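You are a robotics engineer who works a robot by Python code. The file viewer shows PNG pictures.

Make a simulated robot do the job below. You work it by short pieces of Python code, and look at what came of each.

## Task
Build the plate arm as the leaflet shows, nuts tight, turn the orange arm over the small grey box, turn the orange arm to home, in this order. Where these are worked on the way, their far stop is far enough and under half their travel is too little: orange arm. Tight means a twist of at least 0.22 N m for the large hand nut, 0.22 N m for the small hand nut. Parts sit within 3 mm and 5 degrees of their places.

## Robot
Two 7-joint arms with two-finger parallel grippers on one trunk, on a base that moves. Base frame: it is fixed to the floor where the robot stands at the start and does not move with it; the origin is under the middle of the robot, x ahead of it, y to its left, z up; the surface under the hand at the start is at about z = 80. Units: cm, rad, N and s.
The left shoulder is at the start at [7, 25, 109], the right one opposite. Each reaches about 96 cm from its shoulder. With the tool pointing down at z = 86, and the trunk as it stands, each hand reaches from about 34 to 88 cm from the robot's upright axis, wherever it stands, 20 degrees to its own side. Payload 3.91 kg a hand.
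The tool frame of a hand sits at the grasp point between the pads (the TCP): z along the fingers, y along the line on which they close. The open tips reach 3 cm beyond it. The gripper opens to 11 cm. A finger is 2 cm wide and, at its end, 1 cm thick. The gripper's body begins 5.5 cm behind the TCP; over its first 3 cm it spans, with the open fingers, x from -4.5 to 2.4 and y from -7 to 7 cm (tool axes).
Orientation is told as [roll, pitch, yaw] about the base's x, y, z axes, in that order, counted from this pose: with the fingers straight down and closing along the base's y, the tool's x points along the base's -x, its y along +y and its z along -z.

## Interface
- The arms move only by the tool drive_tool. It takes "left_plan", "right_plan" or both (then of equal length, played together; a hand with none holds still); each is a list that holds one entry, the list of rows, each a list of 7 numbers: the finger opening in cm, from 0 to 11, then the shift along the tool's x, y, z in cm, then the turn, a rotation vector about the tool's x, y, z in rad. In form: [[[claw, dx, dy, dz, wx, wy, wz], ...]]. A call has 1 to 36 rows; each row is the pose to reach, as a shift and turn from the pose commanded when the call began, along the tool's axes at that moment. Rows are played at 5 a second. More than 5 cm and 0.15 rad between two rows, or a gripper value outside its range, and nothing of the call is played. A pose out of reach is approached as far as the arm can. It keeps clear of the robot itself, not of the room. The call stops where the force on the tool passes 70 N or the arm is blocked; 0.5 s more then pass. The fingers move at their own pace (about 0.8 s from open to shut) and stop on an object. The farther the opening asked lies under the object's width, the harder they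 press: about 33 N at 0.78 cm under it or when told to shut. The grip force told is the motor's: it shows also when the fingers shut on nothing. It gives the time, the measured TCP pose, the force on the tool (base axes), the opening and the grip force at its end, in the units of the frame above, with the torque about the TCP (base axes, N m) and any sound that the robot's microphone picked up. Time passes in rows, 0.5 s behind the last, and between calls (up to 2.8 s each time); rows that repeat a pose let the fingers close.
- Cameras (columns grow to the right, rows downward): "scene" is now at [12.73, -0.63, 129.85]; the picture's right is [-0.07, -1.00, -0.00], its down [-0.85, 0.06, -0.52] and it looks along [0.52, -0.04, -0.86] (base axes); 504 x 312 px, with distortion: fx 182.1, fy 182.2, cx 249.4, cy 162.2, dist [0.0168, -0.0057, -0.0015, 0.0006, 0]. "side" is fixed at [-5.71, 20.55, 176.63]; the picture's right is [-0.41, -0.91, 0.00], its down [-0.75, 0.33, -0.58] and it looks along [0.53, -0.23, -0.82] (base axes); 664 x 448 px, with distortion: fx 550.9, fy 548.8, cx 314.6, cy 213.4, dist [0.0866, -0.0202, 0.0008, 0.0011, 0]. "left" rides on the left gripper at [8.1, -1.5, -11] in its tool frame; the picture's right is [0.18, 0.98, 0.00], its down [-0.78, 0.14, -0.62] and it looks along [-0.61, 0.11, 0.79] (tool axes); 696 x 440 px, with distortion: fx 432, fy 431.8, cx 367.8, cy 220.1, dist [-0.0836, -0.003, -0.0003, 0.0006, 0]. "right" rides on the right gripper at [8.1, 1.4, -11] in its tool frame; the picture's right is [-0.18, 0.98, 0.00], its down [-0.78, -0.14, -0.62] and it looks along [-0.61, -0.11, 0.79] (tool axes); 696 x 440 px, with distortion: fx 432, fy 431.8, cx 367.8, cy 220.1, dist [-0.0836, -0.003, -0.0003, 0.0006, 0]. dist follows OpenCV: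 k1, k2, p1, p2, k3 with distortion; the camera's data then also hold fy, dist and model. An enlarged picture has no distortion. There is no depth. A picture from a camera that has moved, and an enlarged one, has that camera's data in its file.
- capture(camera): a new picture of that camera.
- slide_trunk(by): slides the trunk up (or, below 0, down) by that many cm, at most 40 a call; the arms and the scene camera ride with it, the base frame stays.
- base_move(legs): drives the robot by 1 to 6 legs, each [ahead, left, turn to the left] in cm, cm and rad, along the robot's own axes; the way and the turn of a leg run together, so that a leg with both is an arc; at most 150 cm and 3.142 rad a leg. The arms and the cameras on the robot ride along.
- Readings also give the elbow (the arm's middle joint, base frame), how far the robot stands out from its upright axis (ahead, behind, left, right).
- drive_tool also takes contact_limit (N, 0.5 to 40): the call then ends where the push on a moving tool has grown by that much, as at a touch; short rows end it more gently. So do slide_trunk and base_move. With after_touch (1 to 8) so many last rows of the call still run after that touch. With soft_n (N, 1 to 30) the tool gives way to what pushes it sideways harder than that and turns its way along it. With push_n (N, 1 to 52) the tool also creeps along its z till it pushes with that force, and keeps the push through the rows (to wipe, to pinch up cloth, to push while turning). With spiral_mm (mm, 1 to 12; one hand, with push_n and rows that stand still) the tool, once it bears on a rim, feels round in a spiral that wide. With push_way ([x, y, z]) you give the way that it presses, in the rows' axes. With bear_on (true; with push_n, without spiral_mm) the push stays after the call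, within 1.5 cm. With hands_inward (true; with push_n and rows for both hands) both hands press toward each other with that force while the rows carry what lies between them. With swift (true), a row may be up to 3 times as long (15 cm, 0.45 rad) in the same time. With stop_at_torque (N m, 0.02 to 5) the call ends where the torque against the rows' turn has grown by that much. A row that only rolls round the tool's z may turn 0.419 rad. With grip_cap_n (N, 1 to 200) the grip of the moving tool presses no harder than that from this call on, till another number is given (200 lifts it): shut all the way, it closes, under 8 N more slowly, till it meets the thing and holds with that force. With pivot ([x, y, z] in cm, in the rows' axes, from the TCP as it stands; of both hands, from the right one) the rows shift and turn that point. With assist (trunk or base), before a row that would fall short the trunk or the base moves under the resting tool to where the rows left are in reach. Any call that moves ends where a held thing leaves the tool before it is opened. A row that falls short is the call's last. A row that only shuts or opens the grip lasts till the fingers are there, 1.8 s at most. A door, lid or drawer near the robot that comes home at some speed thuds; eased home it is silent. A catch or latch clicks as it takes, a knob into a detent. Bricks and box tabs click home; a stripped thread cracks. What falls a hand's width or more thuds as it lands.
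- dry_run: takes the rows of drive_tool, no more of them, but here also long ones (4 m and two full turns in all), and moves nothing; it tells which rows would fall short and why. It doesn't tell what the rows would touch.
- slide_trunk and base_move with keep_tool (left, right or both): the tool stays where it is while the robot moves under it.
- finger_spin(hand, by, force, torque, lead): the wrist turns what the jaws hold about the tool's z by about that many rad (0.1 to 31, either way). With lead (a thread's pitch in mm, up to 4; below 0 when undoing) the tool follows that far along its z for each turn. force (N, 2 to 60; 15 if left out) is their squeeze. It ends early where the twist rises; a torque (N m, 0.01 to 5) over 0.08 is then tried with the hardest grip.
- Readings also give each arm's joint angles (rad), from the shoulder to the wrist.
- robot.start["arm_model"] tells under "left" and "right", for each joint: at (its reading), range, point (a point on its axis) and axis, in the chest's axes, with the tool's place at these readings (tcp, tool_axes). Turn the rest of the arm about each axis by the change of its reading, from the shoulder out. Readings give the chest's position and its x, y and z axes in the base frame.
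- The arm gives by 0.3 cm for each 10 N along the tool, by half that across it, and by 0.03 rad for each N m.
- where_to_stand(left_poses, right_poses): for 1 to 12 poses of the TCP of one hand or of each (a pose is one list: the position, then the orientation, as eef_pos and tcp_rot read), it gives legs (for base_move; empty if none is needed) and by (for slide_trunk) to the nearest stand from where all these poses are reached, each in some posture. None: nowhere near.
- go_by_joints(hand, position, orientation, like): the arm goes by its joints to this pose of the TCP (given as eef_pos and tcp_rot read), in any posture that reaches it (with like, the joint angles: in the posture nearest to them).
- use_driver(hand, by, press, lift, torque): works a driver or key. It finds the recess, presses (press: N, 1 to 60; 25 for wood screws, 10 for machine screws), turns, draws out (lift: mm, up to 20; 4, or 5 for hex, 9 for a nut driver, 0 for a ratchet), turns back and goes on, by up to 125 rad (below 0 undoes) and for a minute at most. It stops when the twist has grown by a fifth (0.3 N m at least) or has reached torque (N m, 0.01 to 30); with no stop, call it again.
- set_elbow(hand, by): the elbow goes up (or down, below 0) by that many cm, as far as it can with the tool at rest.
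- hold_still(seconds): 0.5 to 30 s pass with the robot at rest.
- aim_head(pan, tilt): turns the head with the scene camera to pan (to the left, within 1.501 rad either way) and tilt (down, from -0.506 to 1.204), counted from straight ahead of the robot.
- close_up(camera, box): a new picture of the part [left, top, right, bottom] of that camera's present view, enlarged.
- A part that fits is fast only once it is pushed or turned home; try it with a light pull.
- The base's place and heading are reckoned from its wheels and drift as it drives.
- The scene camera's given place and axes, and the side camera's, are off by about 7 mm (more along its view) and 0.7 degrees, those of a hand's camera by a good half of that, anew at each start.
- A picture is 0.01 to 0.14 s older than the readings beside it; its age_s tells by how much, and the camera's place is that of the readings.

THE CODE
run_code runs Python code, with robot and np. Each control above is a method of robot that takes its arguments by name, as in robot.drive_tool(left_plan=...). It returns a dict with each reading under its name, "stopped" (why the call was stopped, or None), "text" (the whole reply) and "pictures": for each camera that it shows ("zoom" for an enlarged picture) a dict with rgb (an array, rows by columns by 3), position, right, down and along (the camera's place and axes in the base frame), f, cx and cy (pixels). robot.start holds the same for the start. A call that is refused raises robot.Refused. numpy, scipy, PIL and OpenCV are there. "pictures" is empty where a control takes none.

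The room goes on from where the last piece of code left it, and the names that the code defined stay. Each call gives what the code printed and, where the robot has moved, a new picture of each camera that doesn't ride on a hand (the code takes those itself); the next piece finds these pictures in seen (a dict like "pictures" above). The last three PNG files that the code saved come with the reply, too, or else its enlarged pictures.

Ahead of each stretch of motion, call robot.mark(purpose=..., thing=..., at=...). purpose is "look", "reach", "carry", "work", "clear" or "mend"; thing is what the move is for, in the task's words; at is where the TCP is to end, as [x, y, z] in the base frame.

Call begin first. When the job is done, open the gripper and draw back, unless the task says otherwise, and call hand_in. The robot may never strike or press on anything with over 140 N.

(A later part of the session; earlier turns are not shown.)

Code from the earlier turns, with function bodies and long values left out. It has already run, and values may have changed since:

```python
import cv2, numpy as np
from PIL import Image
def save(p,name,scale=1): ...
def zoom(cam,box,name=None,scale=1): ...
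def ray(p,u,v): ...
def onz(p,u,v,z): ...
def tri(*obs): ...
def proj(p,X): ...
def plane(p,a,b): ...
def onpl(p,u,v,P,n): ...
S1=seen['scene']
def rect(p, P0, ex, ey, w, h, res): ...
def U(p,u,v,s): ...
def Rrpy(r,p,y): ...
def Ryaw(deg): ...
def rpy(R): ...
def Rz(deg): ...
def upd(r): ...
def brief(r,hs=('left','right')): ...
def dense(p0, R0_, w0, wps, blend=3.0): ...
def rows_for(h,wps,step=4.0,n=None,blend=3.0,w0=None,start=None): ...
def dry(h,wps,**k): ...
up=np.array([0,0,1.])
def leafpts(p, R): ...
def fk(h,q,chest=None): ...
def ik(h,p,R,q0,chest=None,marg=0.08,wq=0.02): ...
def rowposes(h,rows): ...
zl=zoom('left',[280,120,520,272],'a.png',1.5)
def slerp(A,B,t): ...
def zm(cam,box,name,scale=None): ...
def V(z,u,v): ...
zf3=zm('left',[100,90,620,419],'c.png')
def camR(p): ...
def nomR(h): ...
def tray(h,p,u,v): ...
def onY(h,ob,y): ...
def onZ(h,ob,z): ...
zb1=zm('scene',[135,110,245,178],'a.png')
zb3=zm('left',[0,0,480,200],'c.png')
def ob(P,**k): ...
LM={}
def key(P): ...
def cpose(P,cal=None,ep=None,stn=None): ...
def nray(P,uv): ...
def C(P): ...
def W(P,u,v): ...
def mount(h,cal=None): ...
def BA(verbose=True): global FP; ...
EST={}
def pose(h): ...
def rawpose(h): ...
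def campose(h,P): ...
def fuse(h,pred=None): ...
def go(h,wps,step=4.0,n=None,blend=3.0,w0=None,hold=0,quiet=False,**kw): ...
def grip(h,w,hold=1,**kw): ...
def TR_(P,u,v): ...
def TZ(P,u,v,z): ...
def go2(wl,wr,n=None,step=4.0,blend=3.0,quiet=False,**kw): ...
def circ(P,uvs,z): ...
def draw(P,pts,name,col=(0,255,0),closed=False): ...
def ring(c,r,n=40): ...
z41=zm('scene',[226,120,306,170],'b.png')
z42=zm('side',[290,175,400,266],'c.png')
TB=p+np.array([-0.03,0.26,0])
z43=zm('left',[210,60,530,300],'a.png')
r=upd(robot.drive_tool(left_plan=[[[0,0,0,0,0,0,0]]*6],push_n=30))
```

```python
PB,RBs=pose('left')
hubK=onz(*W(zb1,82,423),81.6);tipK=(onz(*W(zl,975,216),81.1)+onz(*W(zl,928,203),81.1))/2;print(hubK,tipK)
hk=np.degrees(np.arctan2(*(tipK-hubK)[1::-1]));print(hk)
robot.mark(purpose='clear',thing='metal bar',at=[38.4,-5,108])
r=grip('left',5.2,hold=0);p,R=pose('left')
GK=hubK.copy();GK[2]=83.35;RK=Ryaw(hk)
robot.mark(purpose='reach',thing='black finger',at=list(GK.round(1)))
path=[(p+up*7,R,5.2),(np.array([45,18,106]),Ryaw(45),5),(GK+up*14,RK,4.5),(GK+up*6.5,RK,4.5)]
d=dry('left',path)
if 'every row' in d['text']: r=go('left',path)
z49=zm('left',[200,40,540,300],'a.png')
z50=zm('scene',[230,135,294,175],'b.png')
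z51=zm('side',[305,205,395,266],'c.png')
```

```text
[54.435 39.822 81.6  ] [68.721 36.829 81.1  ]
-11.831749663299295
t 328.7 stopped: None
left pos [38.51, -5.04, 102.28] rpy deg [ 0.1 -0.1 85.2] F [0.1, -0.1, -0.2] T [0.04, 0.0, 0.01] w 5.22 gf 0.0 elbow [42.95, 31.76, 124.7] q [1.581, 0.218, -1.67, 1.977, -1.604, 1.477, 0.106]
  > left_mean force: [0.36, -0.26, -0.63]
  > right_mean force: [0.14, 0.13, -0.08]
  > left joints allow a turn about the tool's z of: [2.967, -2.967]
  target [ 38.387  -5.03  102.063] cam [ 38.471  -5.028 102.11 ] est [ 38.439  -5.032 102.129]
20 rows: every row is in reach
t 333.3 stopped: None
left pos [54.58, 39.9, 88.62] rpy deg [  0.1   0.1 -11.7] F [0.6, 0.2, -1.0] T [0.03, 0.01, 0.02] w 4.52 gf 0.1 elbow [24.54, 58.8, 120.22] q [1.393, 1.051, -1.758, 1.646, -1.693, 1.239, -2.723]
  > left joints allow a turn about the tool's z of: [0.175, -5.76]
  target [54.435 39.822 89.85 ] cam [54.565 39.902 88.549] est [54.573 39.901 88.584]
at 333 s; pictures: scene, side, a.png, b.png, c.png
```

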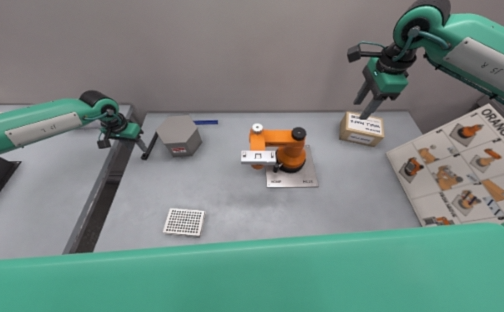

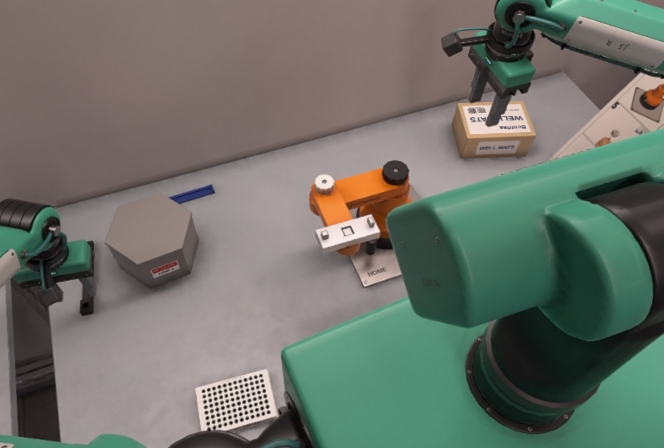

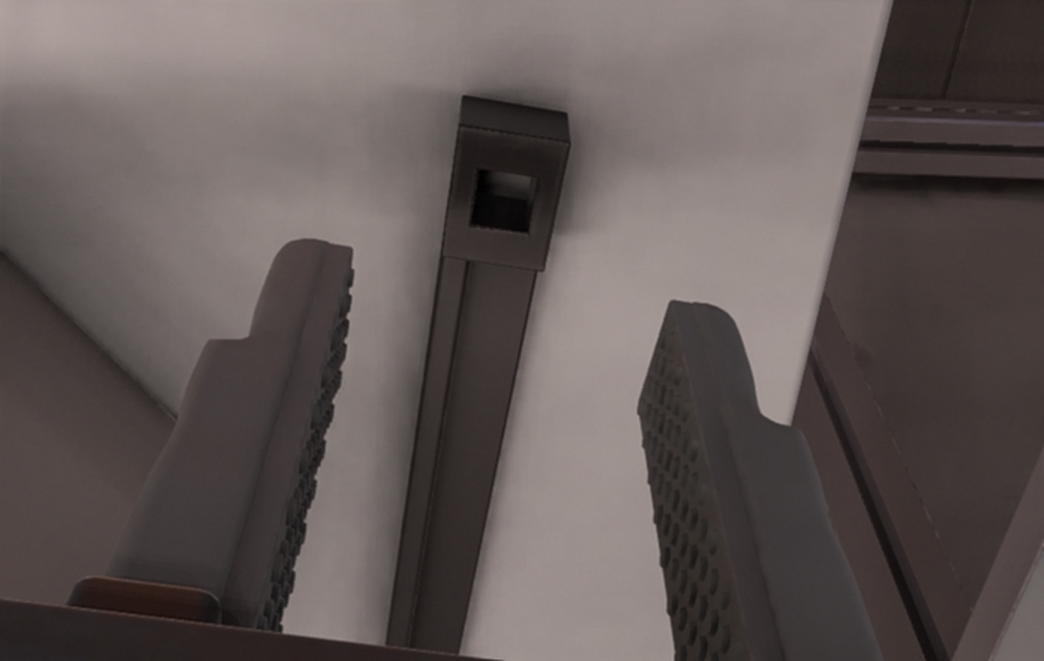

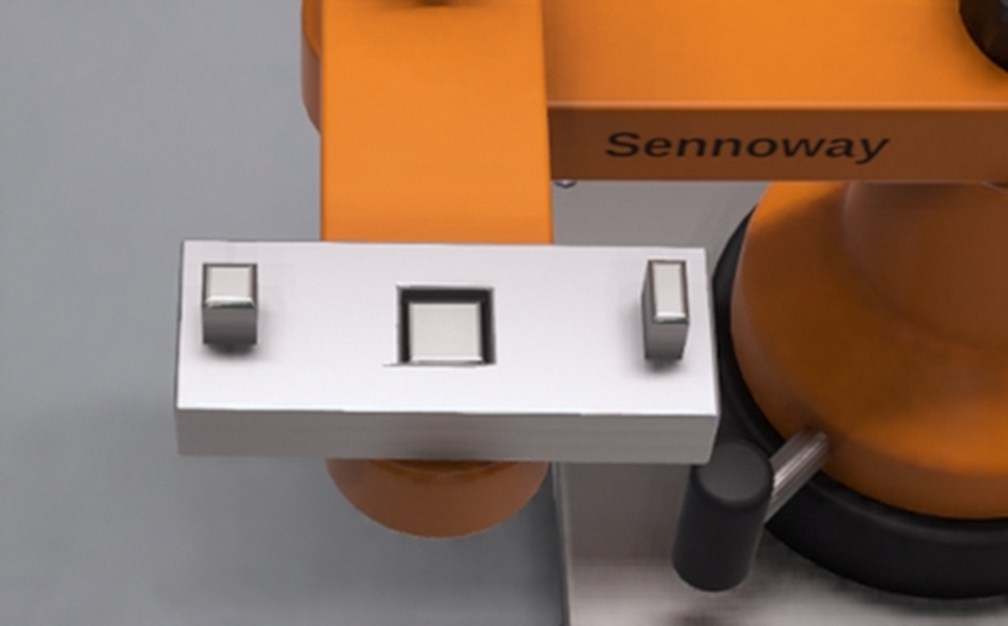

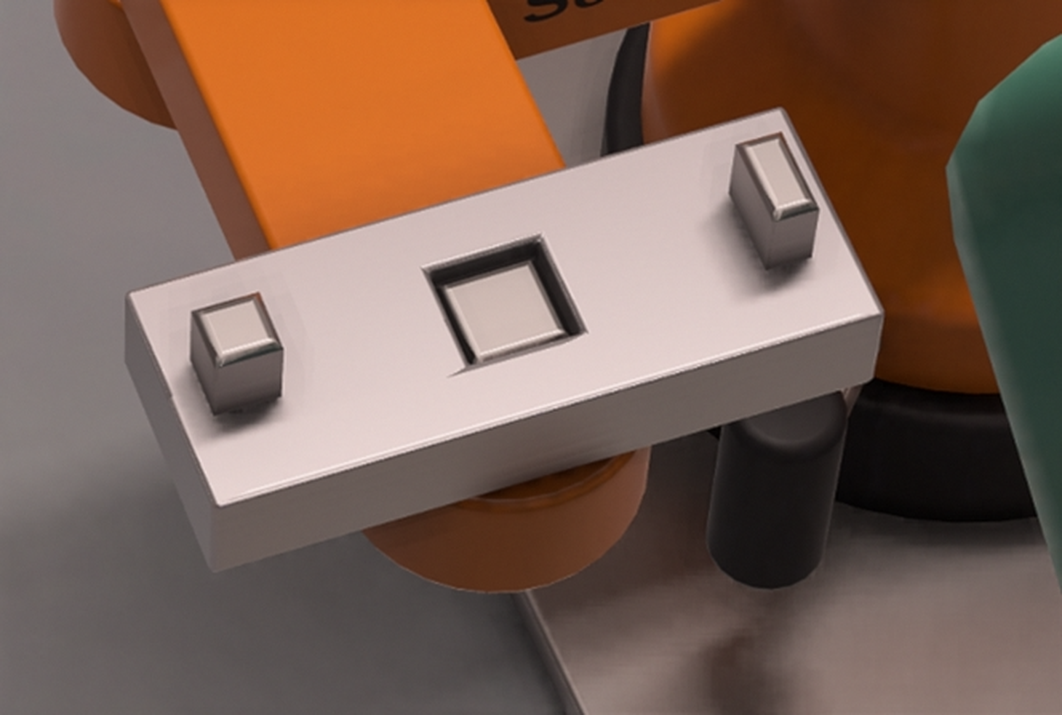

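```python
z52=zm('scene',[128,140,168,165],'a.png')
z53=zm('left',[310,55,440,165],'b.png')
sq=[tri(W(z50,*a),W(z51,*b))[0] for a,b in [((202,264),(191,312)),((257,264),(260,292)),((258,308),(283,349)),((202,308),(217,369)),((202,343),(214,413)),((257,344),(280,396))]];print(np.array(sq),np.mean(sq[:4],0))
th=[tri(W(z50,*a),W(z51,*b))[0] for a,b in [((647,260),(735,145)),((686,261),(781,132)),((690,322),(819,208)),((651,322),(774,222)),((645,358),(768,268)),((683,359),(812,256))]];print(np.array(th),np.mean(th[:4],0))
bc=[tri(W(z50,*a),W(z51,*b))[0] for a,b in [((183,240),(128,293)),((706,248),(781,107)),((719,416),(884,313)),((175,408),(218,507))]];print(np.array(bc),np.mean(bc,0),PB)
```

```text
[[ 39.32   -0.912 102.293]
 [ 39.23   -1.912 102.315]
 [ 38.384  -1.873 102.117]
 [ 38.344  -0.857 102.291]
 [ 38.329  -0.83  101.183]
 [ 38.344  -1.842 100.989]] [ 38.819  -1.388 102.254]
[[ 38.803  -9.025 102.332]
 [ 38.796  -9.754 102.239]
 [ 37.408  -9.62  102.307]
 [ 37.39   -8.897 102.411]
 [ 37.385  -8.918 101.238]
 [ 37.415  -9.644 101.071]] [ 38.099  -9.324 102.322]
[[ 40.709  -0.592 101.076]
 [ 39.877 -10.435 101.047]
 [ 36.181 -10.138 101.022]
 [ 36.958  -0.263 101.154]] [ 38.431  -5.357 101.075] [ 38.387  -5.03  102.063]
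at 333 s; pictures: a.png, b.png
```

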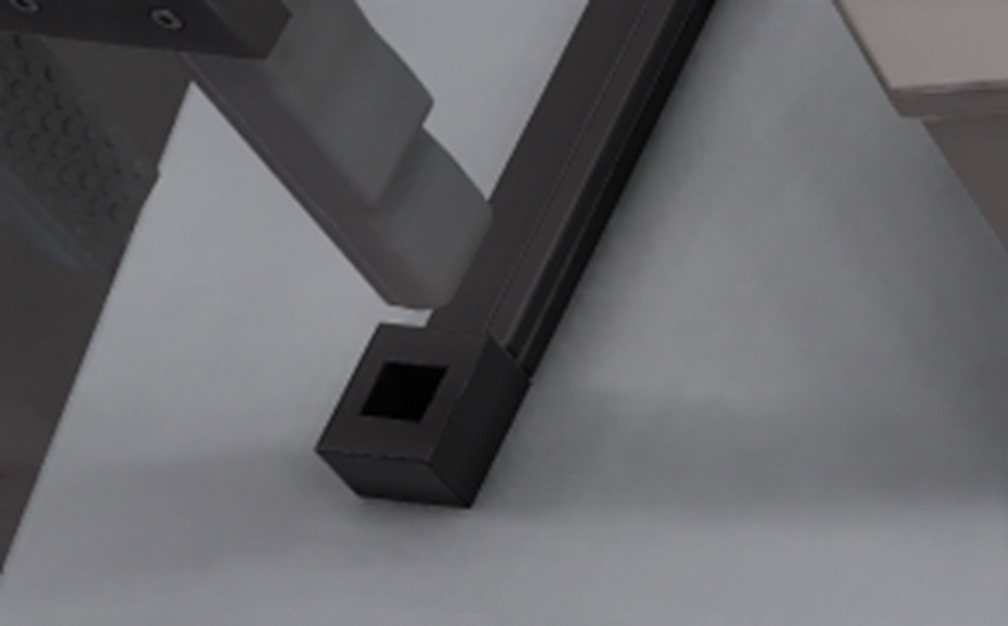

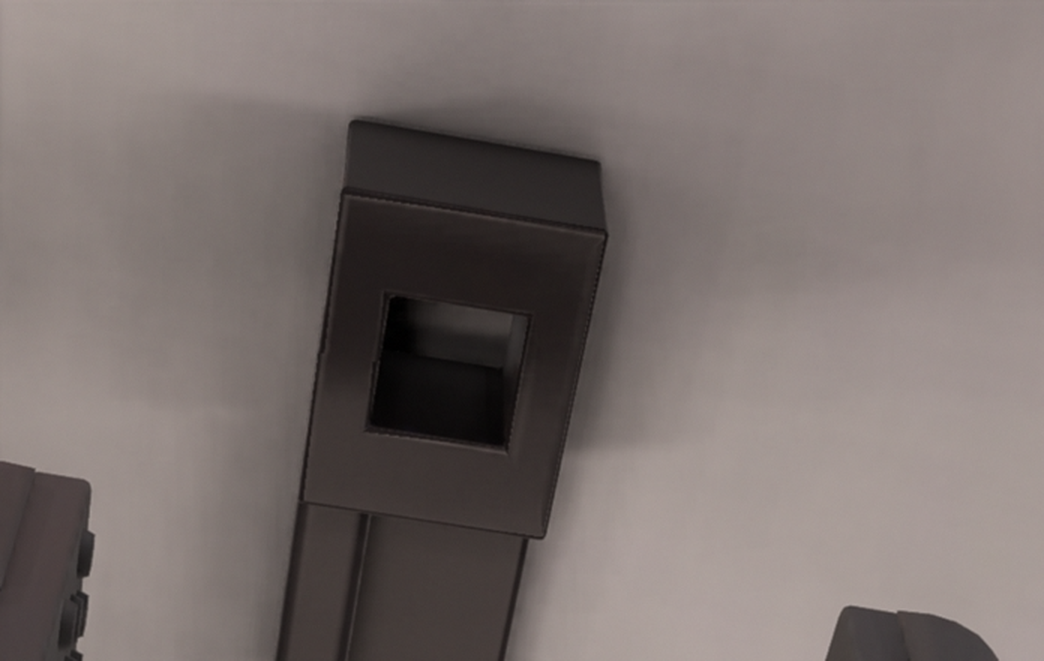

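```python
hubc=[(343,190),(607,232),(545,541),(299,501)]
for a,b in zip(hubc,[(431,459),(315,449),(379,324),(490,334)]): print(tri(W(z53,*a),W(z52,*b)))
print('bottom',tri(W(z53,349,120),W(z52,470,508)),tri(W(z53,600,161),W(z52,360,497)))
p,R=pose('left');zk=p[2]-81.6
Ck=np.array([TZ(z53,*uv,zk) for uv in hubc]);Hk=np.array([TZ(z53,*uv,zk) for uv in [(382,291),(533,312),(509,453),(363,431)]]);print(Ck,Ck.mean(0),Hk,Hk.mean(0))
E_=np.array([TZ(z49,*uv,p[2]-81.1) for uv in [(441,260),(386,643)]]+[TZ(z49,*uv,p[2]-80.5) for uv in [(537,273),(459,652)]]);print(E_,np.degrees(np.arctan2(*(E_[0]-E_[1])[1::-1])),np.degrees(np.arctan2(*(E_[2]-E_[3])[1::-1])),np.degrees(rpy(R)))
```

```text
(array([53.112, 39.14 , 81.391]), array([0.035, 0.035]))
(array([53.452, 41.074, 81.409]), array([0.017, 0.017]))
(array([55.968, 40.604, 81.373]), array([0.013, 0.013]))
(array([55.555, 38.662, 81.443]), array([0.01, 0.01]))
bottom (array([53.056, 39.14 , 79.991]), array([0.006, 0.006])) (array([53.463, 41.082, 79.899]), array([0.01, 0.01]))
[[ 1.343 -1.039  6.984]
 [ 1.382  0.903  6.984]
 [-1.173  0.953  6.984]
 [-1.178 -1.01   6.984]] [ 0.093 -0.048  6.984] [[ 0.639 -0.642  6.984]
 [ 0.681  0.49   6.984]
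 [-0.478  0.53   6.984]
 [-0.5   -0.608  6.984]] [ 0.086 -0.057  6.984]
[[ -1.529  -0.984   7.484]
 [-12.463  -0.872   7.484]
 [ -1.784   0.948   8.084]
 [-13.132   1.074   8.084]] -0.5897712925523761 -0.6373639860284748 [  0.053   0.167 -11.809]
at 333 s; pictures: none, as the robot has not moved
```

```python
zk=p[2]-81.42;Hk=np.mean([TZ(z53,*uv,zk) for uv in [(382,291),(533,312),(509,453),(363,431)]],0)
GK=p+R@Hk;GK[2]=83.2;RK=Ryaw(-11.2);print(GK)
r=go('left',[(GK,RK,3.8)],n=10,contact_limit=5)
if r['stopped'] is None: r=grip('left',0)
z54=zm('left',[290,130,450,250],'a.png')
```

```text
[54.54  39.868 83.2  ]
t 336.5 stopped: None
left pos [54.46, 39.98, 83.14] rpy deg [  0.    0.3 -11.5] F [-0.2, 0.0, -0.2] T [0.01, -0.04, -0.03] w 3.83 gf 0.0 elbow [25.69, 57.6, 118.42] q [1.306, 1.004, -1.785, 1.571, -1.726, 1.134, -2.724]
  > left joints allow a turn about the tool's z of: [0.175, -5.76]
  target [54.54  39.868 83.2  ] cam [54.439 39.899 83.097] est [54.495 39.904 83.159]
t 337.2 stopped: None
left pos [54.46, 39.98, 83.14] rpy deg [  0.1   0.2 -11.1] F [0.2, 1.0, -0.1] T [0.02, 0.0, -0.04] w 1.88 gf 33.1 elbow [25.69, 57.6, 118.42] q [1.306, 1.004, -1.785, 1.571, -1.726, 1.136, -2.716]
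  > left_mean force: [0.3, 0.11, -0.4]
  > right_mean force: [-0.09, 0.09, -0.03]
  > left joints allow a turn about the tool's z of: [0.175, -5.76]
  target [54.495 39.904 83.159] cam [54.509 39.852 83.083] est [54.49  39.91  83.135]
at 337 s; pictures: scene, side, a.png
```

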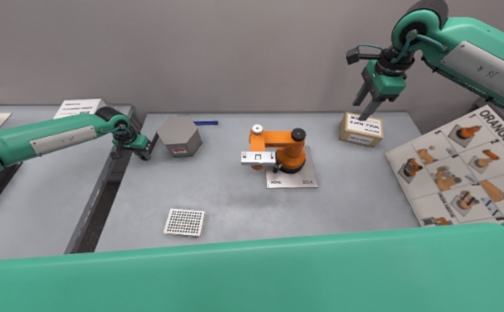

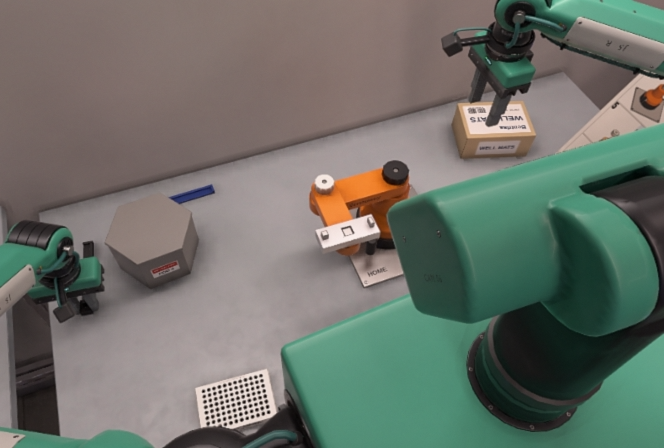

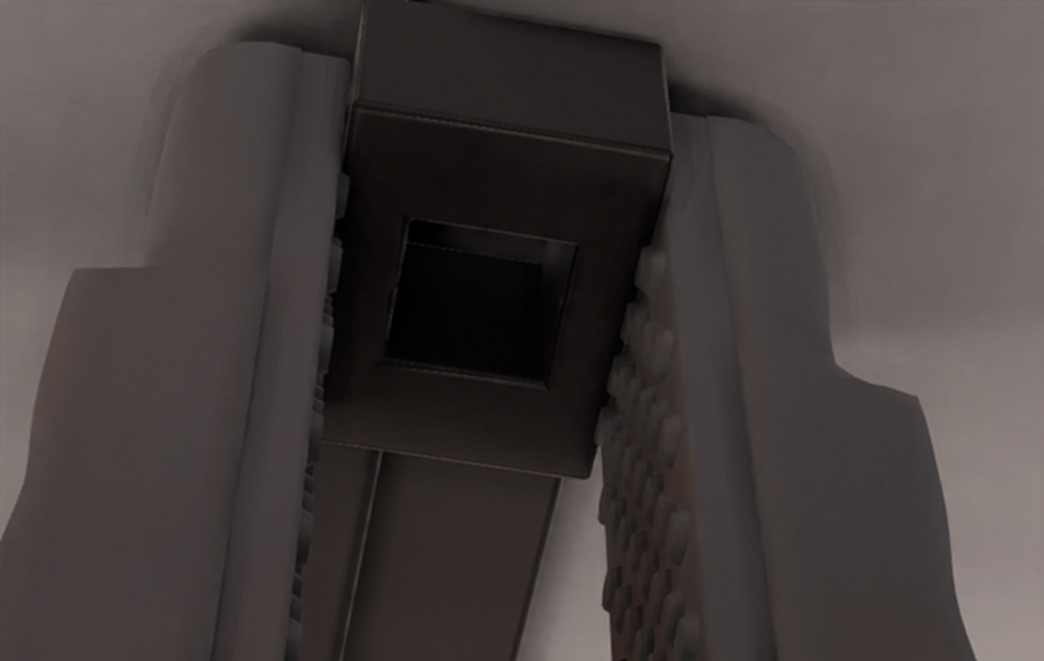

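```python
hk_=[(403,214),(580,241),(549,389),(378,364)]
for z_ in(1.6,1.72,1.85): print(z_,np.mean([TZ(z54,*uv,z_) for uv in hk_],0),[TZ(z54,*uv,z_).round(2) for uv in [(355,101),(671,152),(588,478)]])
print('bottom corner',TZ(z54,661,44,3.15))
HK=np.mean([TZ(z54,*uv,1.72) for uv in hk_],0)*[1,1,0];RK2=Ryaw(175.1)
TK=np.array([38.82,-1.15,0])-RK2@HK;TK[2]=104.15
robot.mark(purpose='carry',thing='black finger',at=list(TK.round(1)))
p,R=pose('left')
path=[(p+up*11,R,0),(np.array([50,31,103]),Ryaw(35),0),(np.array([43,13,110]),Ryaw(120),0),(TK+up*7.5,RK2,0),(TK+up*5.5,RK2,0)]
d=dry('left',path,step=4)
if 'every row' in d['text']: r=go('left',path,step=4)
z55=zm('left',[250,40,500,250],'a.png')
z56=zm('scene',[215,120,305,190],'b.png')
```

```text
1.6 [-0.007  0.004  1.6  ] [array([ 1.29, -0.97,  1.6 ]), array([1.29, 0.97, 1.6 ]), array([-1.25,  0.98,  1.6 ])]
1.72 [-0.085  0.016  1.72 ] [array([ 1.22, -0.96,  1.72]), array([1.23, 0.99, 1.72]), array([-1.34,  1.  ,  1.72])]
1.85 [-0.17  0.03  1.85] [array([ 1.15, -0.96,  1.85]), array([1.15, 1.01, 1.85]), array([-1.44,  1.02,  1.85])]
bottom corner [1.222 1.002 3.15 ]
32 rows: every row is in reach
t 344.1 stopped: None
left pos [38.71, -1.31, 109.82] rpy deg [ -0.1   0.1 175.3] F [0.2, 0.1, -0.6] T [0.0, 0.03, 0.03] w 1.88 gf 33.1 elbow [41.27, 35.5, 131.24] q [1.749, 0.321, -1.625, 2.046, -1.424, 1.496, 1.634]
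  > left joints allow a turn about the tool's z of: [4.538, -1.396]
  target [ 38.907  -1.141 109.65 ] cam [ 38.749  -1.27  109.69 ] est [ 38.818  -1.216 109.703]
at 344 s; pictures: scene, side, a.png, b.png
```

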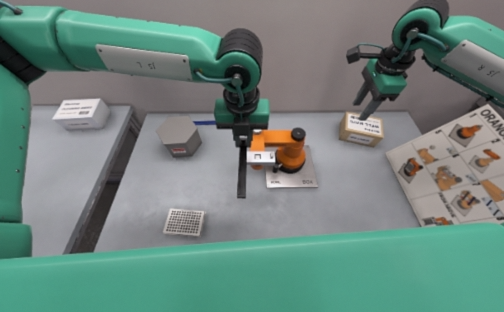

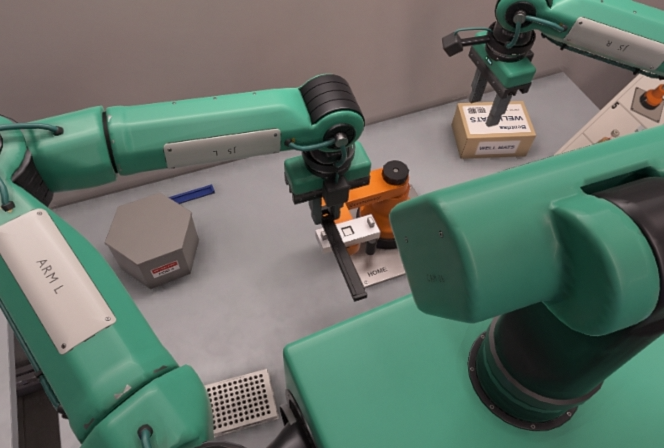

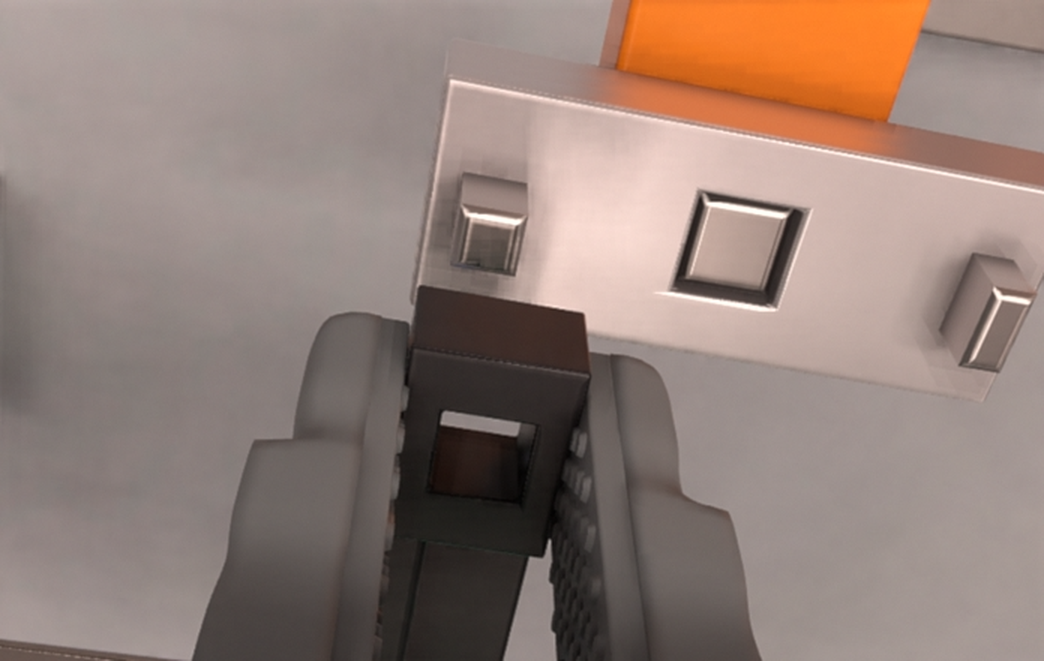

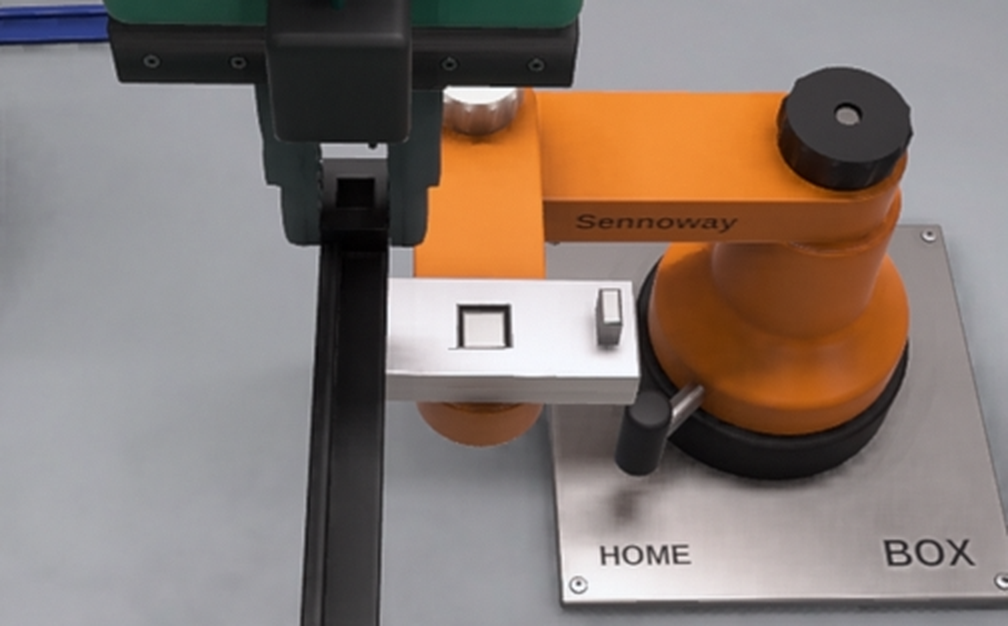

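```python
pk=[(457,206),(527,216),(515,275),(450,265)]
X=np.array([tri(W(z55,*a),W(z50,*b))[0] for a,b in zip(pk,[(202,264),(257,264),(258,308),(202,308)])]);print(X,X.mean(0))
X=np.array([tri(W(z55,*a),W(z50,*b))[0] for a,b in [((450,79),(183,240)),((984,401),(719,416)),((996,287),(647,260)),((1034,292),(686,261)),((998,372),(690,322)),((961,366),(651,322))]]);print(X)
p,R=pose('left')
for zp in(102.0,102.15,102.3):
    a=np.mean([TZ(z55,*uv,p[2]-zp) for uv in pk],0);b=np.mean([TZ(z55,*uv,p[2]-zp) for uv in [(996,287),(1034,292),(998,372),(961,366)]],0);print(zp,a,b,np.linalg.norm(a-b),np.degrees(np.arctan2(*(b-a)[:2])))
print('hole',np.mean([TZ(z55,*uv,1.72) for uv in [(440,407),(539,423),(523,506),(428,492)]],0))
E_=np.array([TZ(z55,*uv,p[2]-100.95) for uv in [(450,79),(1043,188)]]);print(np.degrees(np.arctan2(*(E_[1]-E_[0])[:2])))
```

```text
[[ 39.289  -0.855 102.374]
 [ 39.231  -1.867 102.352]
 [ 38.283  -1.809 102.333]
 [ 38.35   -0.815 102.343]] [ 38.788  -1.337 102.351]
[[ 40.687  -0.574 101.164]
 [ 36.168 -10.081 101.059]
 [ 38.82   -8.996 102.336]
 [ 38.771  -9.674 102.269]
 [ 37.408  -9.55  102.331]
 [ 37.463  -8.885 102.351]]
102.0 [-0.127  0.047  7.703] [-0.147  8.155  7.703] 8.108327655680373 -0.1364171611479502
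102.15 [-0.06   0.036  7.553] [-0.08   8.079  7.553] 8.043273030183602 -0.13641716114795469
102.3 [0.006 0.025 7.403] [-0.013  8.003  7.403] 7.978218404686837 -0.13641716114795438
hole [-0.064  0.028  1.72 ]
0.10571051316735003
at 344 s; pictures: none, as the robot has not moved
```

```python
TK=p+R@np.array([0.07,0,0]);TK[2]=104.2;RK2=Ryaw(175.2)
r=go('left',[(TK+up*2.0,RK2,0)],n=4,quiet=True)
r=go('left',[(TK,RK2,0)],n=8,contact_limit=5)
z57=zm('left',[290,130,450,250],'a.png')
```

```text
t 347.4 stopped: None
left pos [38.85, -1.1, 104.29] rpy deg [  0.    0.1 175.3] F [-1.3, -0.4, 1.0] T [-0.02, 0.04, -0.02] w 1.88 gf 33.0 elbow [41.98, 35.32, 128.08] q [1.669, 0.314, -1.7, 2.047, -1.538, 1.44, 1.644]
  > left joints allow a turn about the tool's z of: [4.538, -1.396]
  target [ 38.888  -1.221 104.2  ] cam [ 38.881  -1.309 104.111] est [ 38.876  -1.213 104.2  ]
at 347 s; pictures: scene, side, a.png
```

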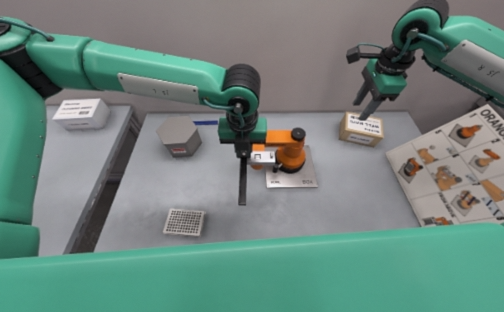

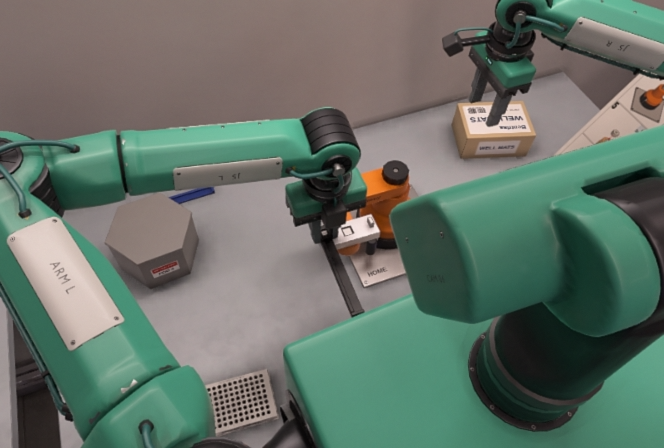

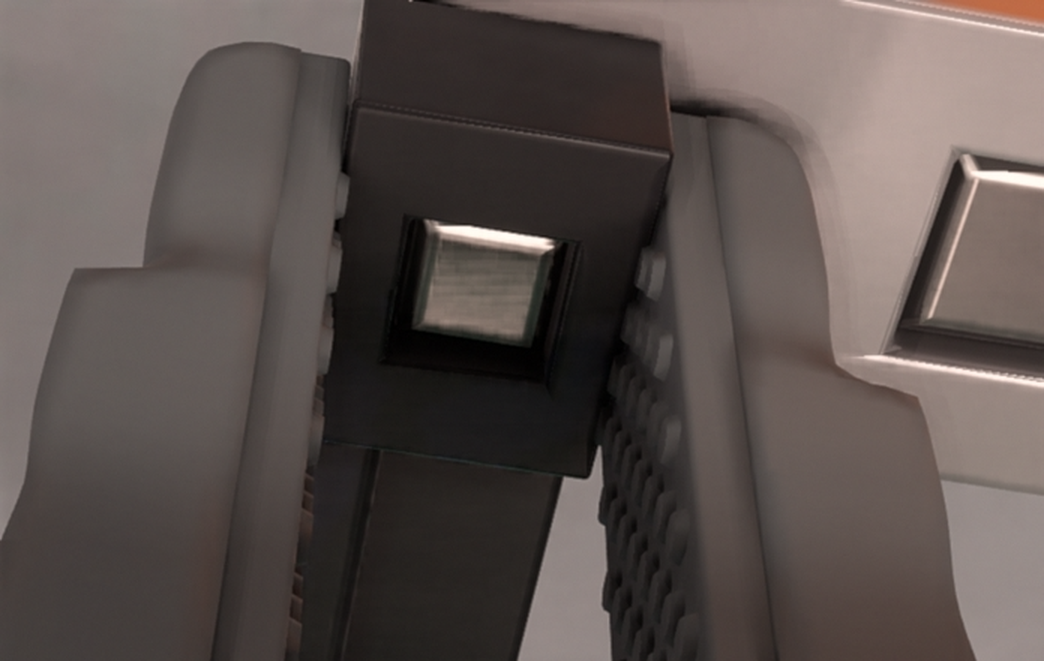

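```python
robot.mark(purpose='work',thing='black finger',at=list(TK.round(1)))
r=upd(robot.drive_tool(left_plan=[[[0,0,0,0,0,0,0]]*7],push_n=24));brief(r,('left',));fuse('left');print(EST['left'][0])
z57=zm('left',[290,130,450,250],'a.png')
z58=zm('scene',[215,130,305,215],'b.png')
```

```text
t 349.0 stopped: None
left pos [38.64, -1.2, 104.08] rpy deg [  0.3   0.5 175.2] F [-1.0, 2.9, 23.8] T [-0.13, -0.1, -0.02] w 1.88 gf 33.2 elbow [41.94, 35.35, 127.85] q [1.663, 0.316, -1.702, 2.049, -1.552, 1.435, 1.644]
  > left_mean force: [-1.13, 2.09, 19.79]
  > right_mean force: [0.01, -0.06, 0.12]
  > left joints allow a turn about the tool's z of: [4.538, -1.396]
  > heard: snap
[ 38.739  -1.243 104.029]
at 349 s; pictures: scene, side, a.png, b.png
```

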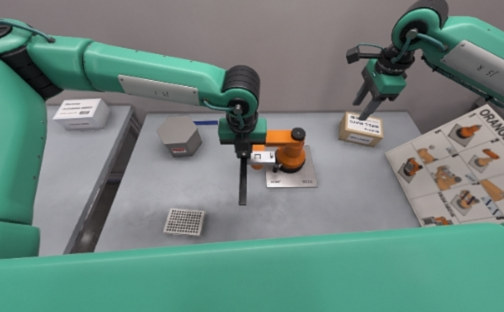

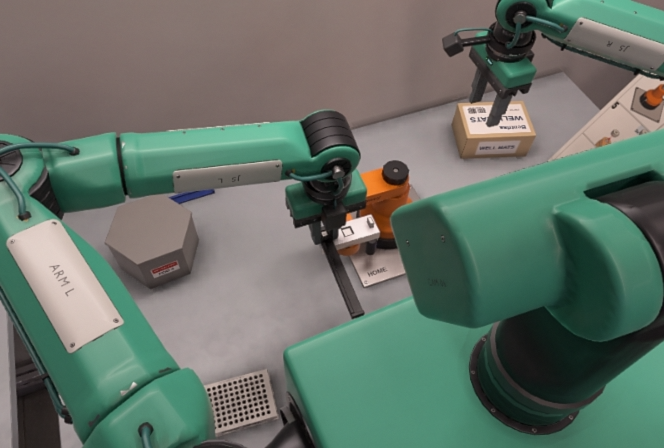

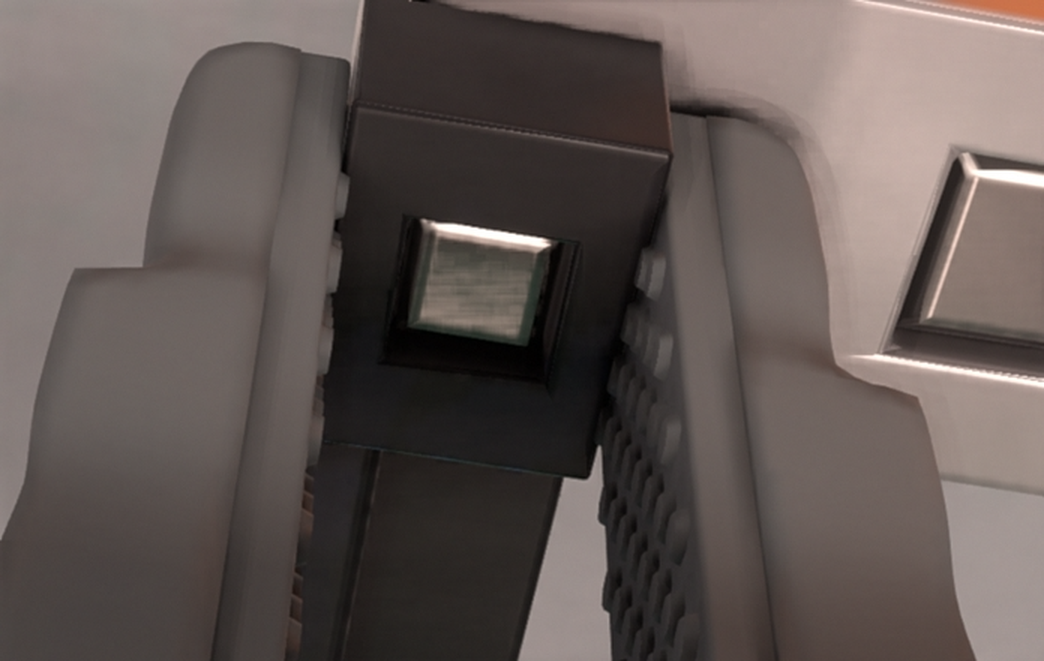

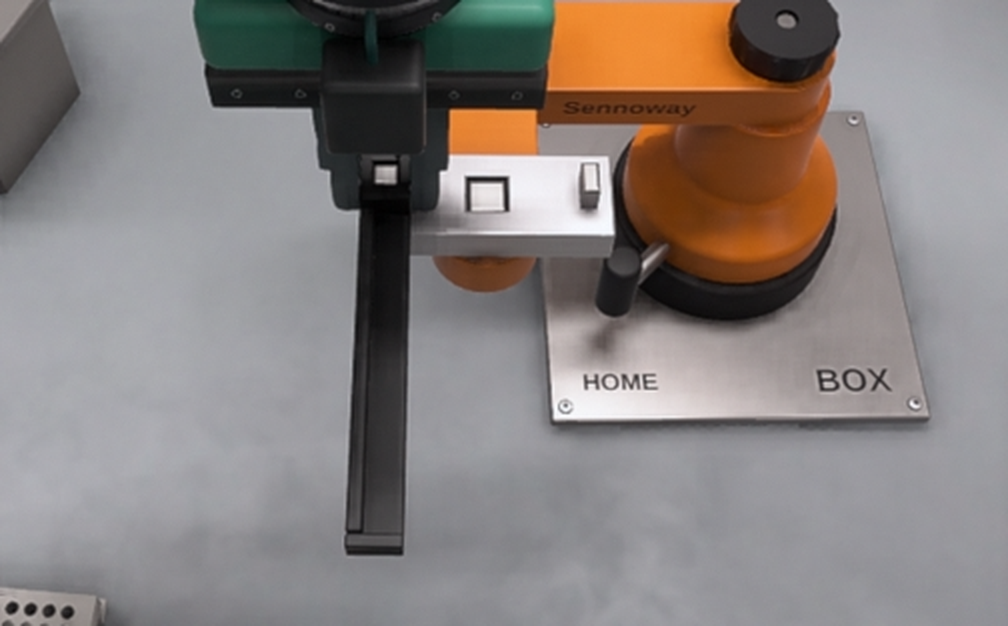

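```python
print('hub',onz(*W(zf3,663,98),81.4),onz(*W(zb3,945,353),81.4))
print('tip',onz(*W(zf3,483,70),81.1),onz(*W(zf3,488,45),80),'wall line',onz(*W(zf3,648,101),81.1))
print('pod',LM['podFR'],LM['podFL'])
print('table edge',[onz(*W(zf3,*uv),80) for uv in [(0,27),(400,114),(790,198)]])
print([onz(*W(zl,*uv),80) for uv in [(0,280),(930,451)]],[onz(*W(zl,*uv),80) for uv in [(0,262),(930,432)]])
print([onz(*W(zb1,*uv),80) for uv in [(112,36),(1000,31)]])
zw=zm('side',[20,150,200,270],'a.png')
zw2=zm('scene',[100,90,190,146],'b.png')
zw3=zm('side',[500,40,664,150],'c.png')
```

```text
hub [72.577 24.393 81.4  ] [72.541 24.44  81.4  ]
tip [72.931  9.794 81.1  ] [71.274  9.901 80.   ] wall line [73.196 23.344 81.1  ]
pod [67.661 20.533 90.066] [67.433 28.708 90.07 ]
table edge [array([ 76.67 , -27.707,  80.   ]), array([78.62 ,  3.529, 80.   ]), array([80.73 , 38.655, 80.   ])]
[array([79.128,  1.607, 80.   ]), array([80.705, 40.796, 80.   ])] [array([78.283,  1.56 , 80.   ]), array([79.737, 40.429, 80.   ])]
[array([80.89 , 44.808, 80.   ]), array([77.924, -3.217, 80.   ])]
at 349 s; pictures: a.png, b.png, c.png
```

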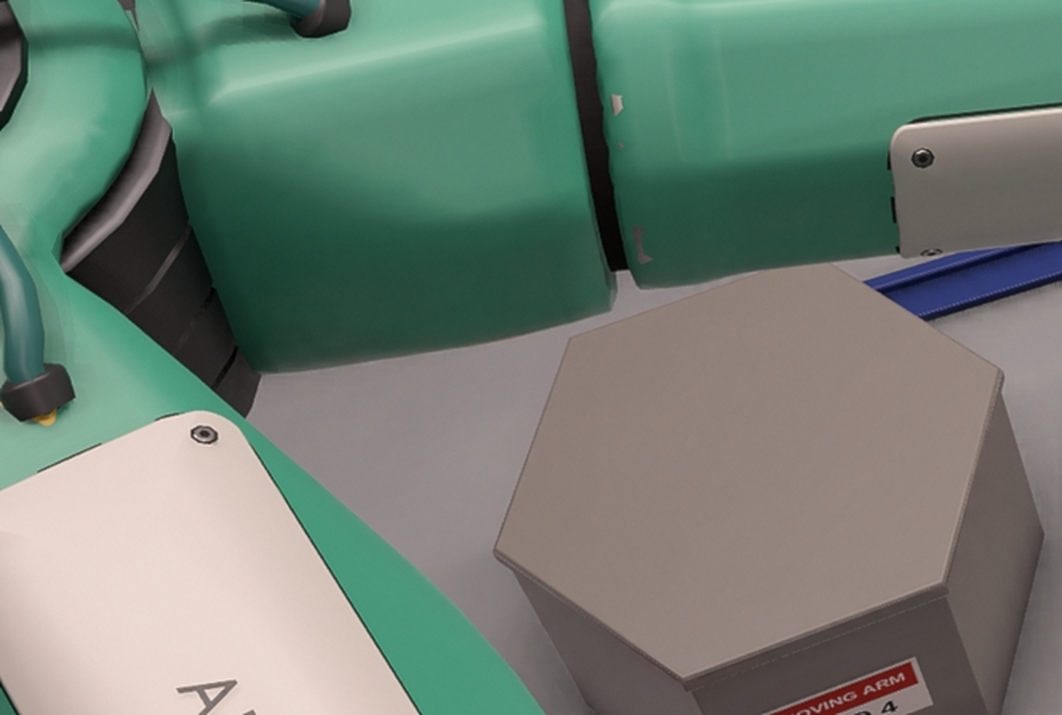

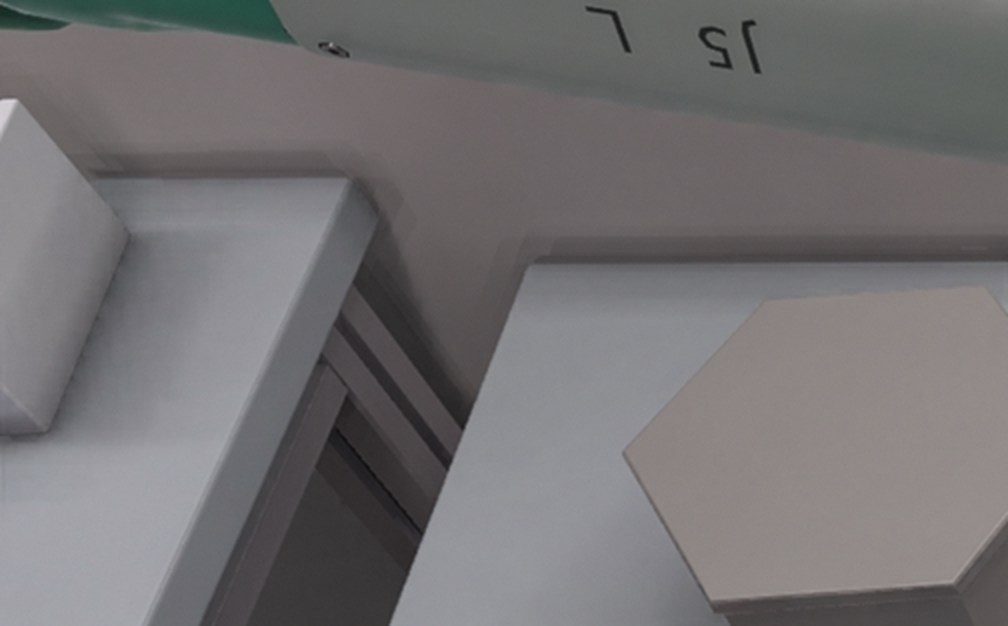

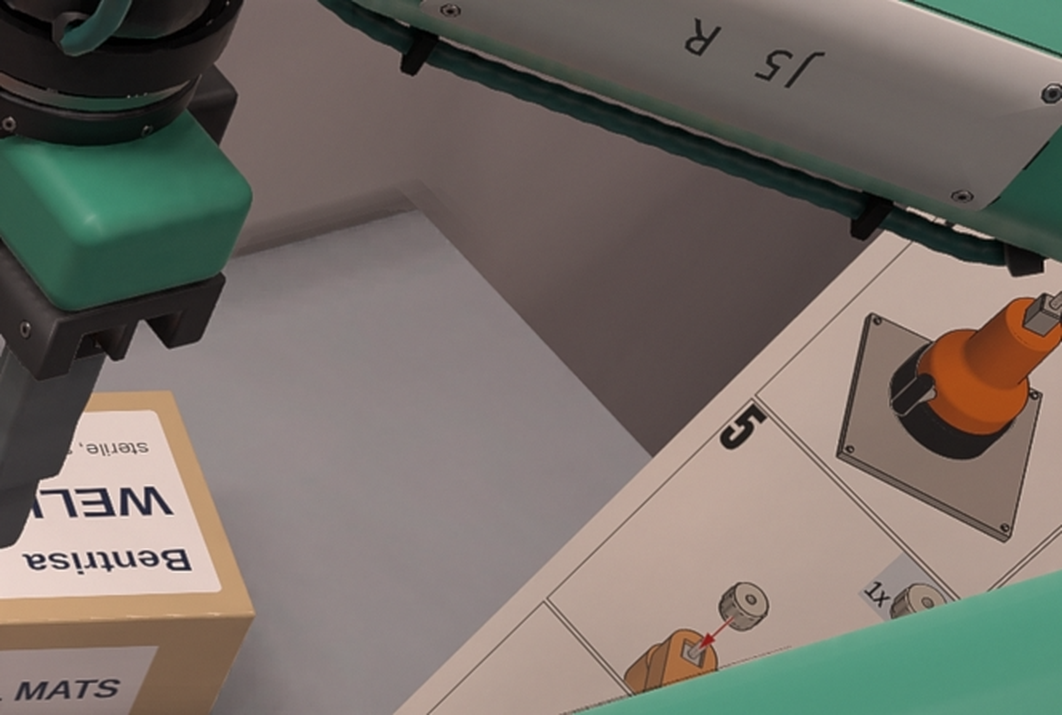

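```python
def bright(name,g=0.55):
    im=np.array(Image.open(name)).astype(float)/255;Image.fromarray((im**g*255).astype(np.uint8)).save(name)
zw=zm('scene',[60,120,160,260],'a.png');bright('a.png')
zw2=zm('side',[0,200,120,448],'b.png');bright('b.png')
Sw=S1;im=Image.fromarray(np.array(Sw['rgb']).astype(np.uint8)).crop((400,40,504,220)).resize((520,900),Image.LANCZOS);im.save('c.png');bright('c.png')
```

```text
at 349 s; pictures: a.png, b.png, c.png
```

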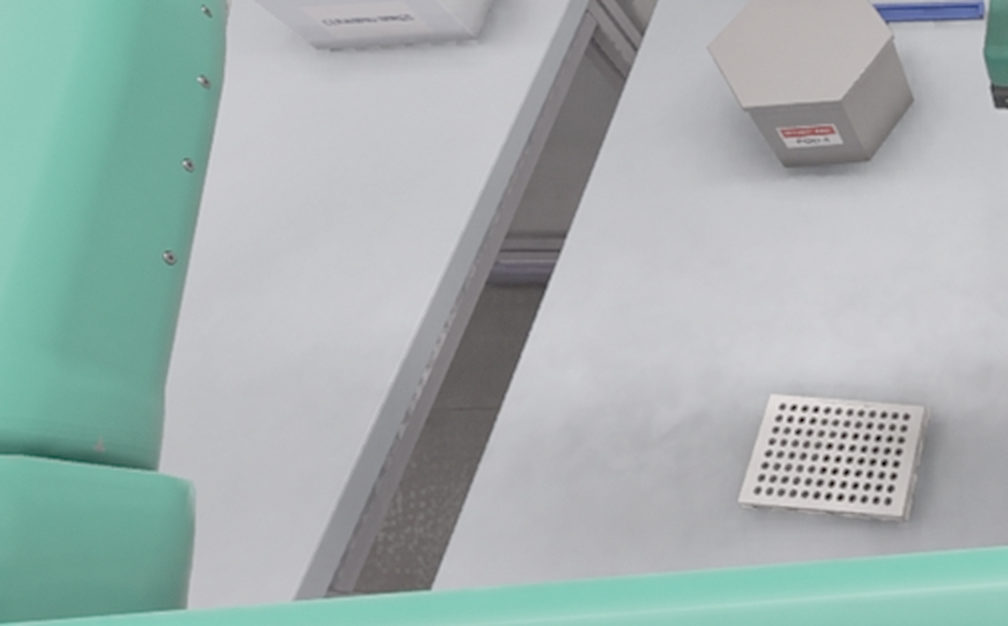

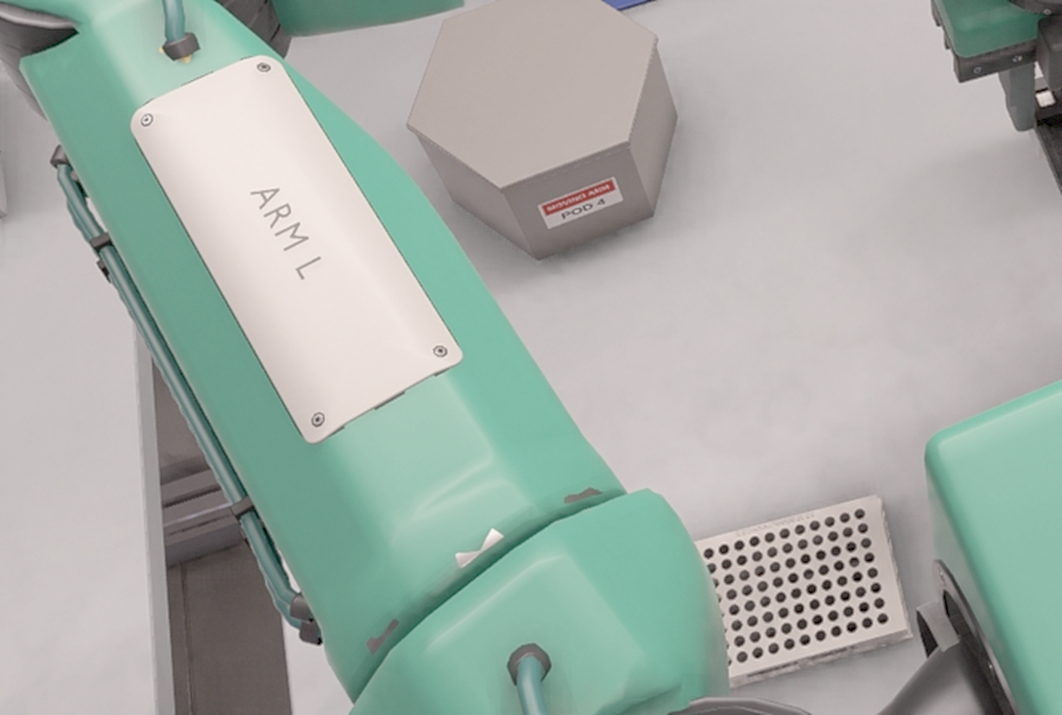

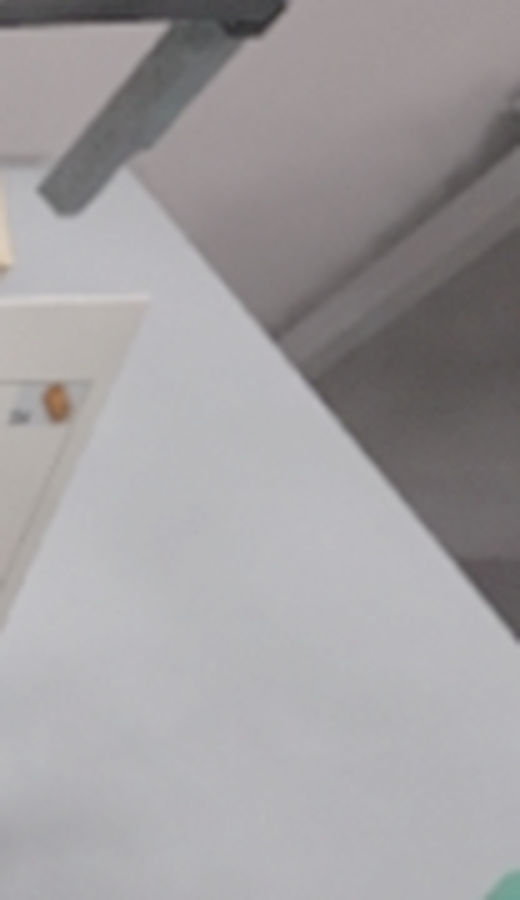

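```python
for P,uv in [(zw,(520,286)),(zw2,(200,556))]:
    X=onz(*W(P,*uv),0);print(X,'x at y=24:',X[0]-(X[1]-24)*np.tan(np.radians(3.6)))
o1,n1=plane(C(zw),V(zw,505,238)[1:],V(zw,565,236)[1:]);
for uv in [(162,484),(205,468)]:
    X=onpl(C(zw2),*V(zw2,*uv)[1:],o1,n1);print('top of skirting',X,X[0]-(X[1]-24)*np.tan(np.radians(3.6)))
```

```text
[ 83.686 110.975   0.   ] x at y=24: 78.21359332612793
[82.252 77.406  0.   ] x at y=24: 78.89210169204682
top of skirting [49.272 53.689 77.79 ] 47.40406691469717
top of skirting [51.863 52.592 73.069] 50.06407016530413
at 349 s; pictures: none, as the robot has not moved
```

```python
PK,RKs=pose('left')
robot.mark(purpose='clear',thing='black finger',at=[38.8,-1.2,110])
r=grip('left',3.6,hold=0,quiet=True);p,R=pose('left');EST['left']=(p-up*0.9,R);p,R=pose('left')
GU=np.array([72.3,16.1,83.15]);RU=Ryaw(268.5)
robot.mark(purpose='reach',thing='blue finger',at=list(GU.round(1)))
path=[(p+up*8,R,3.6),(np.array([56,8,106]),Ryaw(225),3.8),(GU+np.array([-1,0,14]),RU,4),(GU+up*7.5,RU,4)]
d=dry('left',path)
if 'every row' in d['text']: r=go('left',path)
z59=zm('left',[150,0,600,300],'a.png')
z60=zm('scene',[165,90,245,150],'b.png')
z61=zm('side',[130,130,290,238],'c.png')
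```

```text
19 rows: every row is in reach
t 354.8 stopped: None
left pos [72.35, 16.12, 90.61] rpy deg [ -0.2   0.4 -91.4] F [-0.1, 1.1, 0.0] T [0.01, -0.01, -0.02] w 4.0 gf 0.1 elbow [41.89, 35.32, 119.33] q [1.443, 0.314, -1.766, 0.935, -1.532, 1.312, 2.173]
  > left joints allow a turn about the tool's z of: [5.061, -0.873]
  target [72.3  16.1  90.65] cam [72.383 16.112 90.3  ] est [72.333 16.108 90.553]
at 355 s; pictures: scene, side, a.png, b.png, c.png
```

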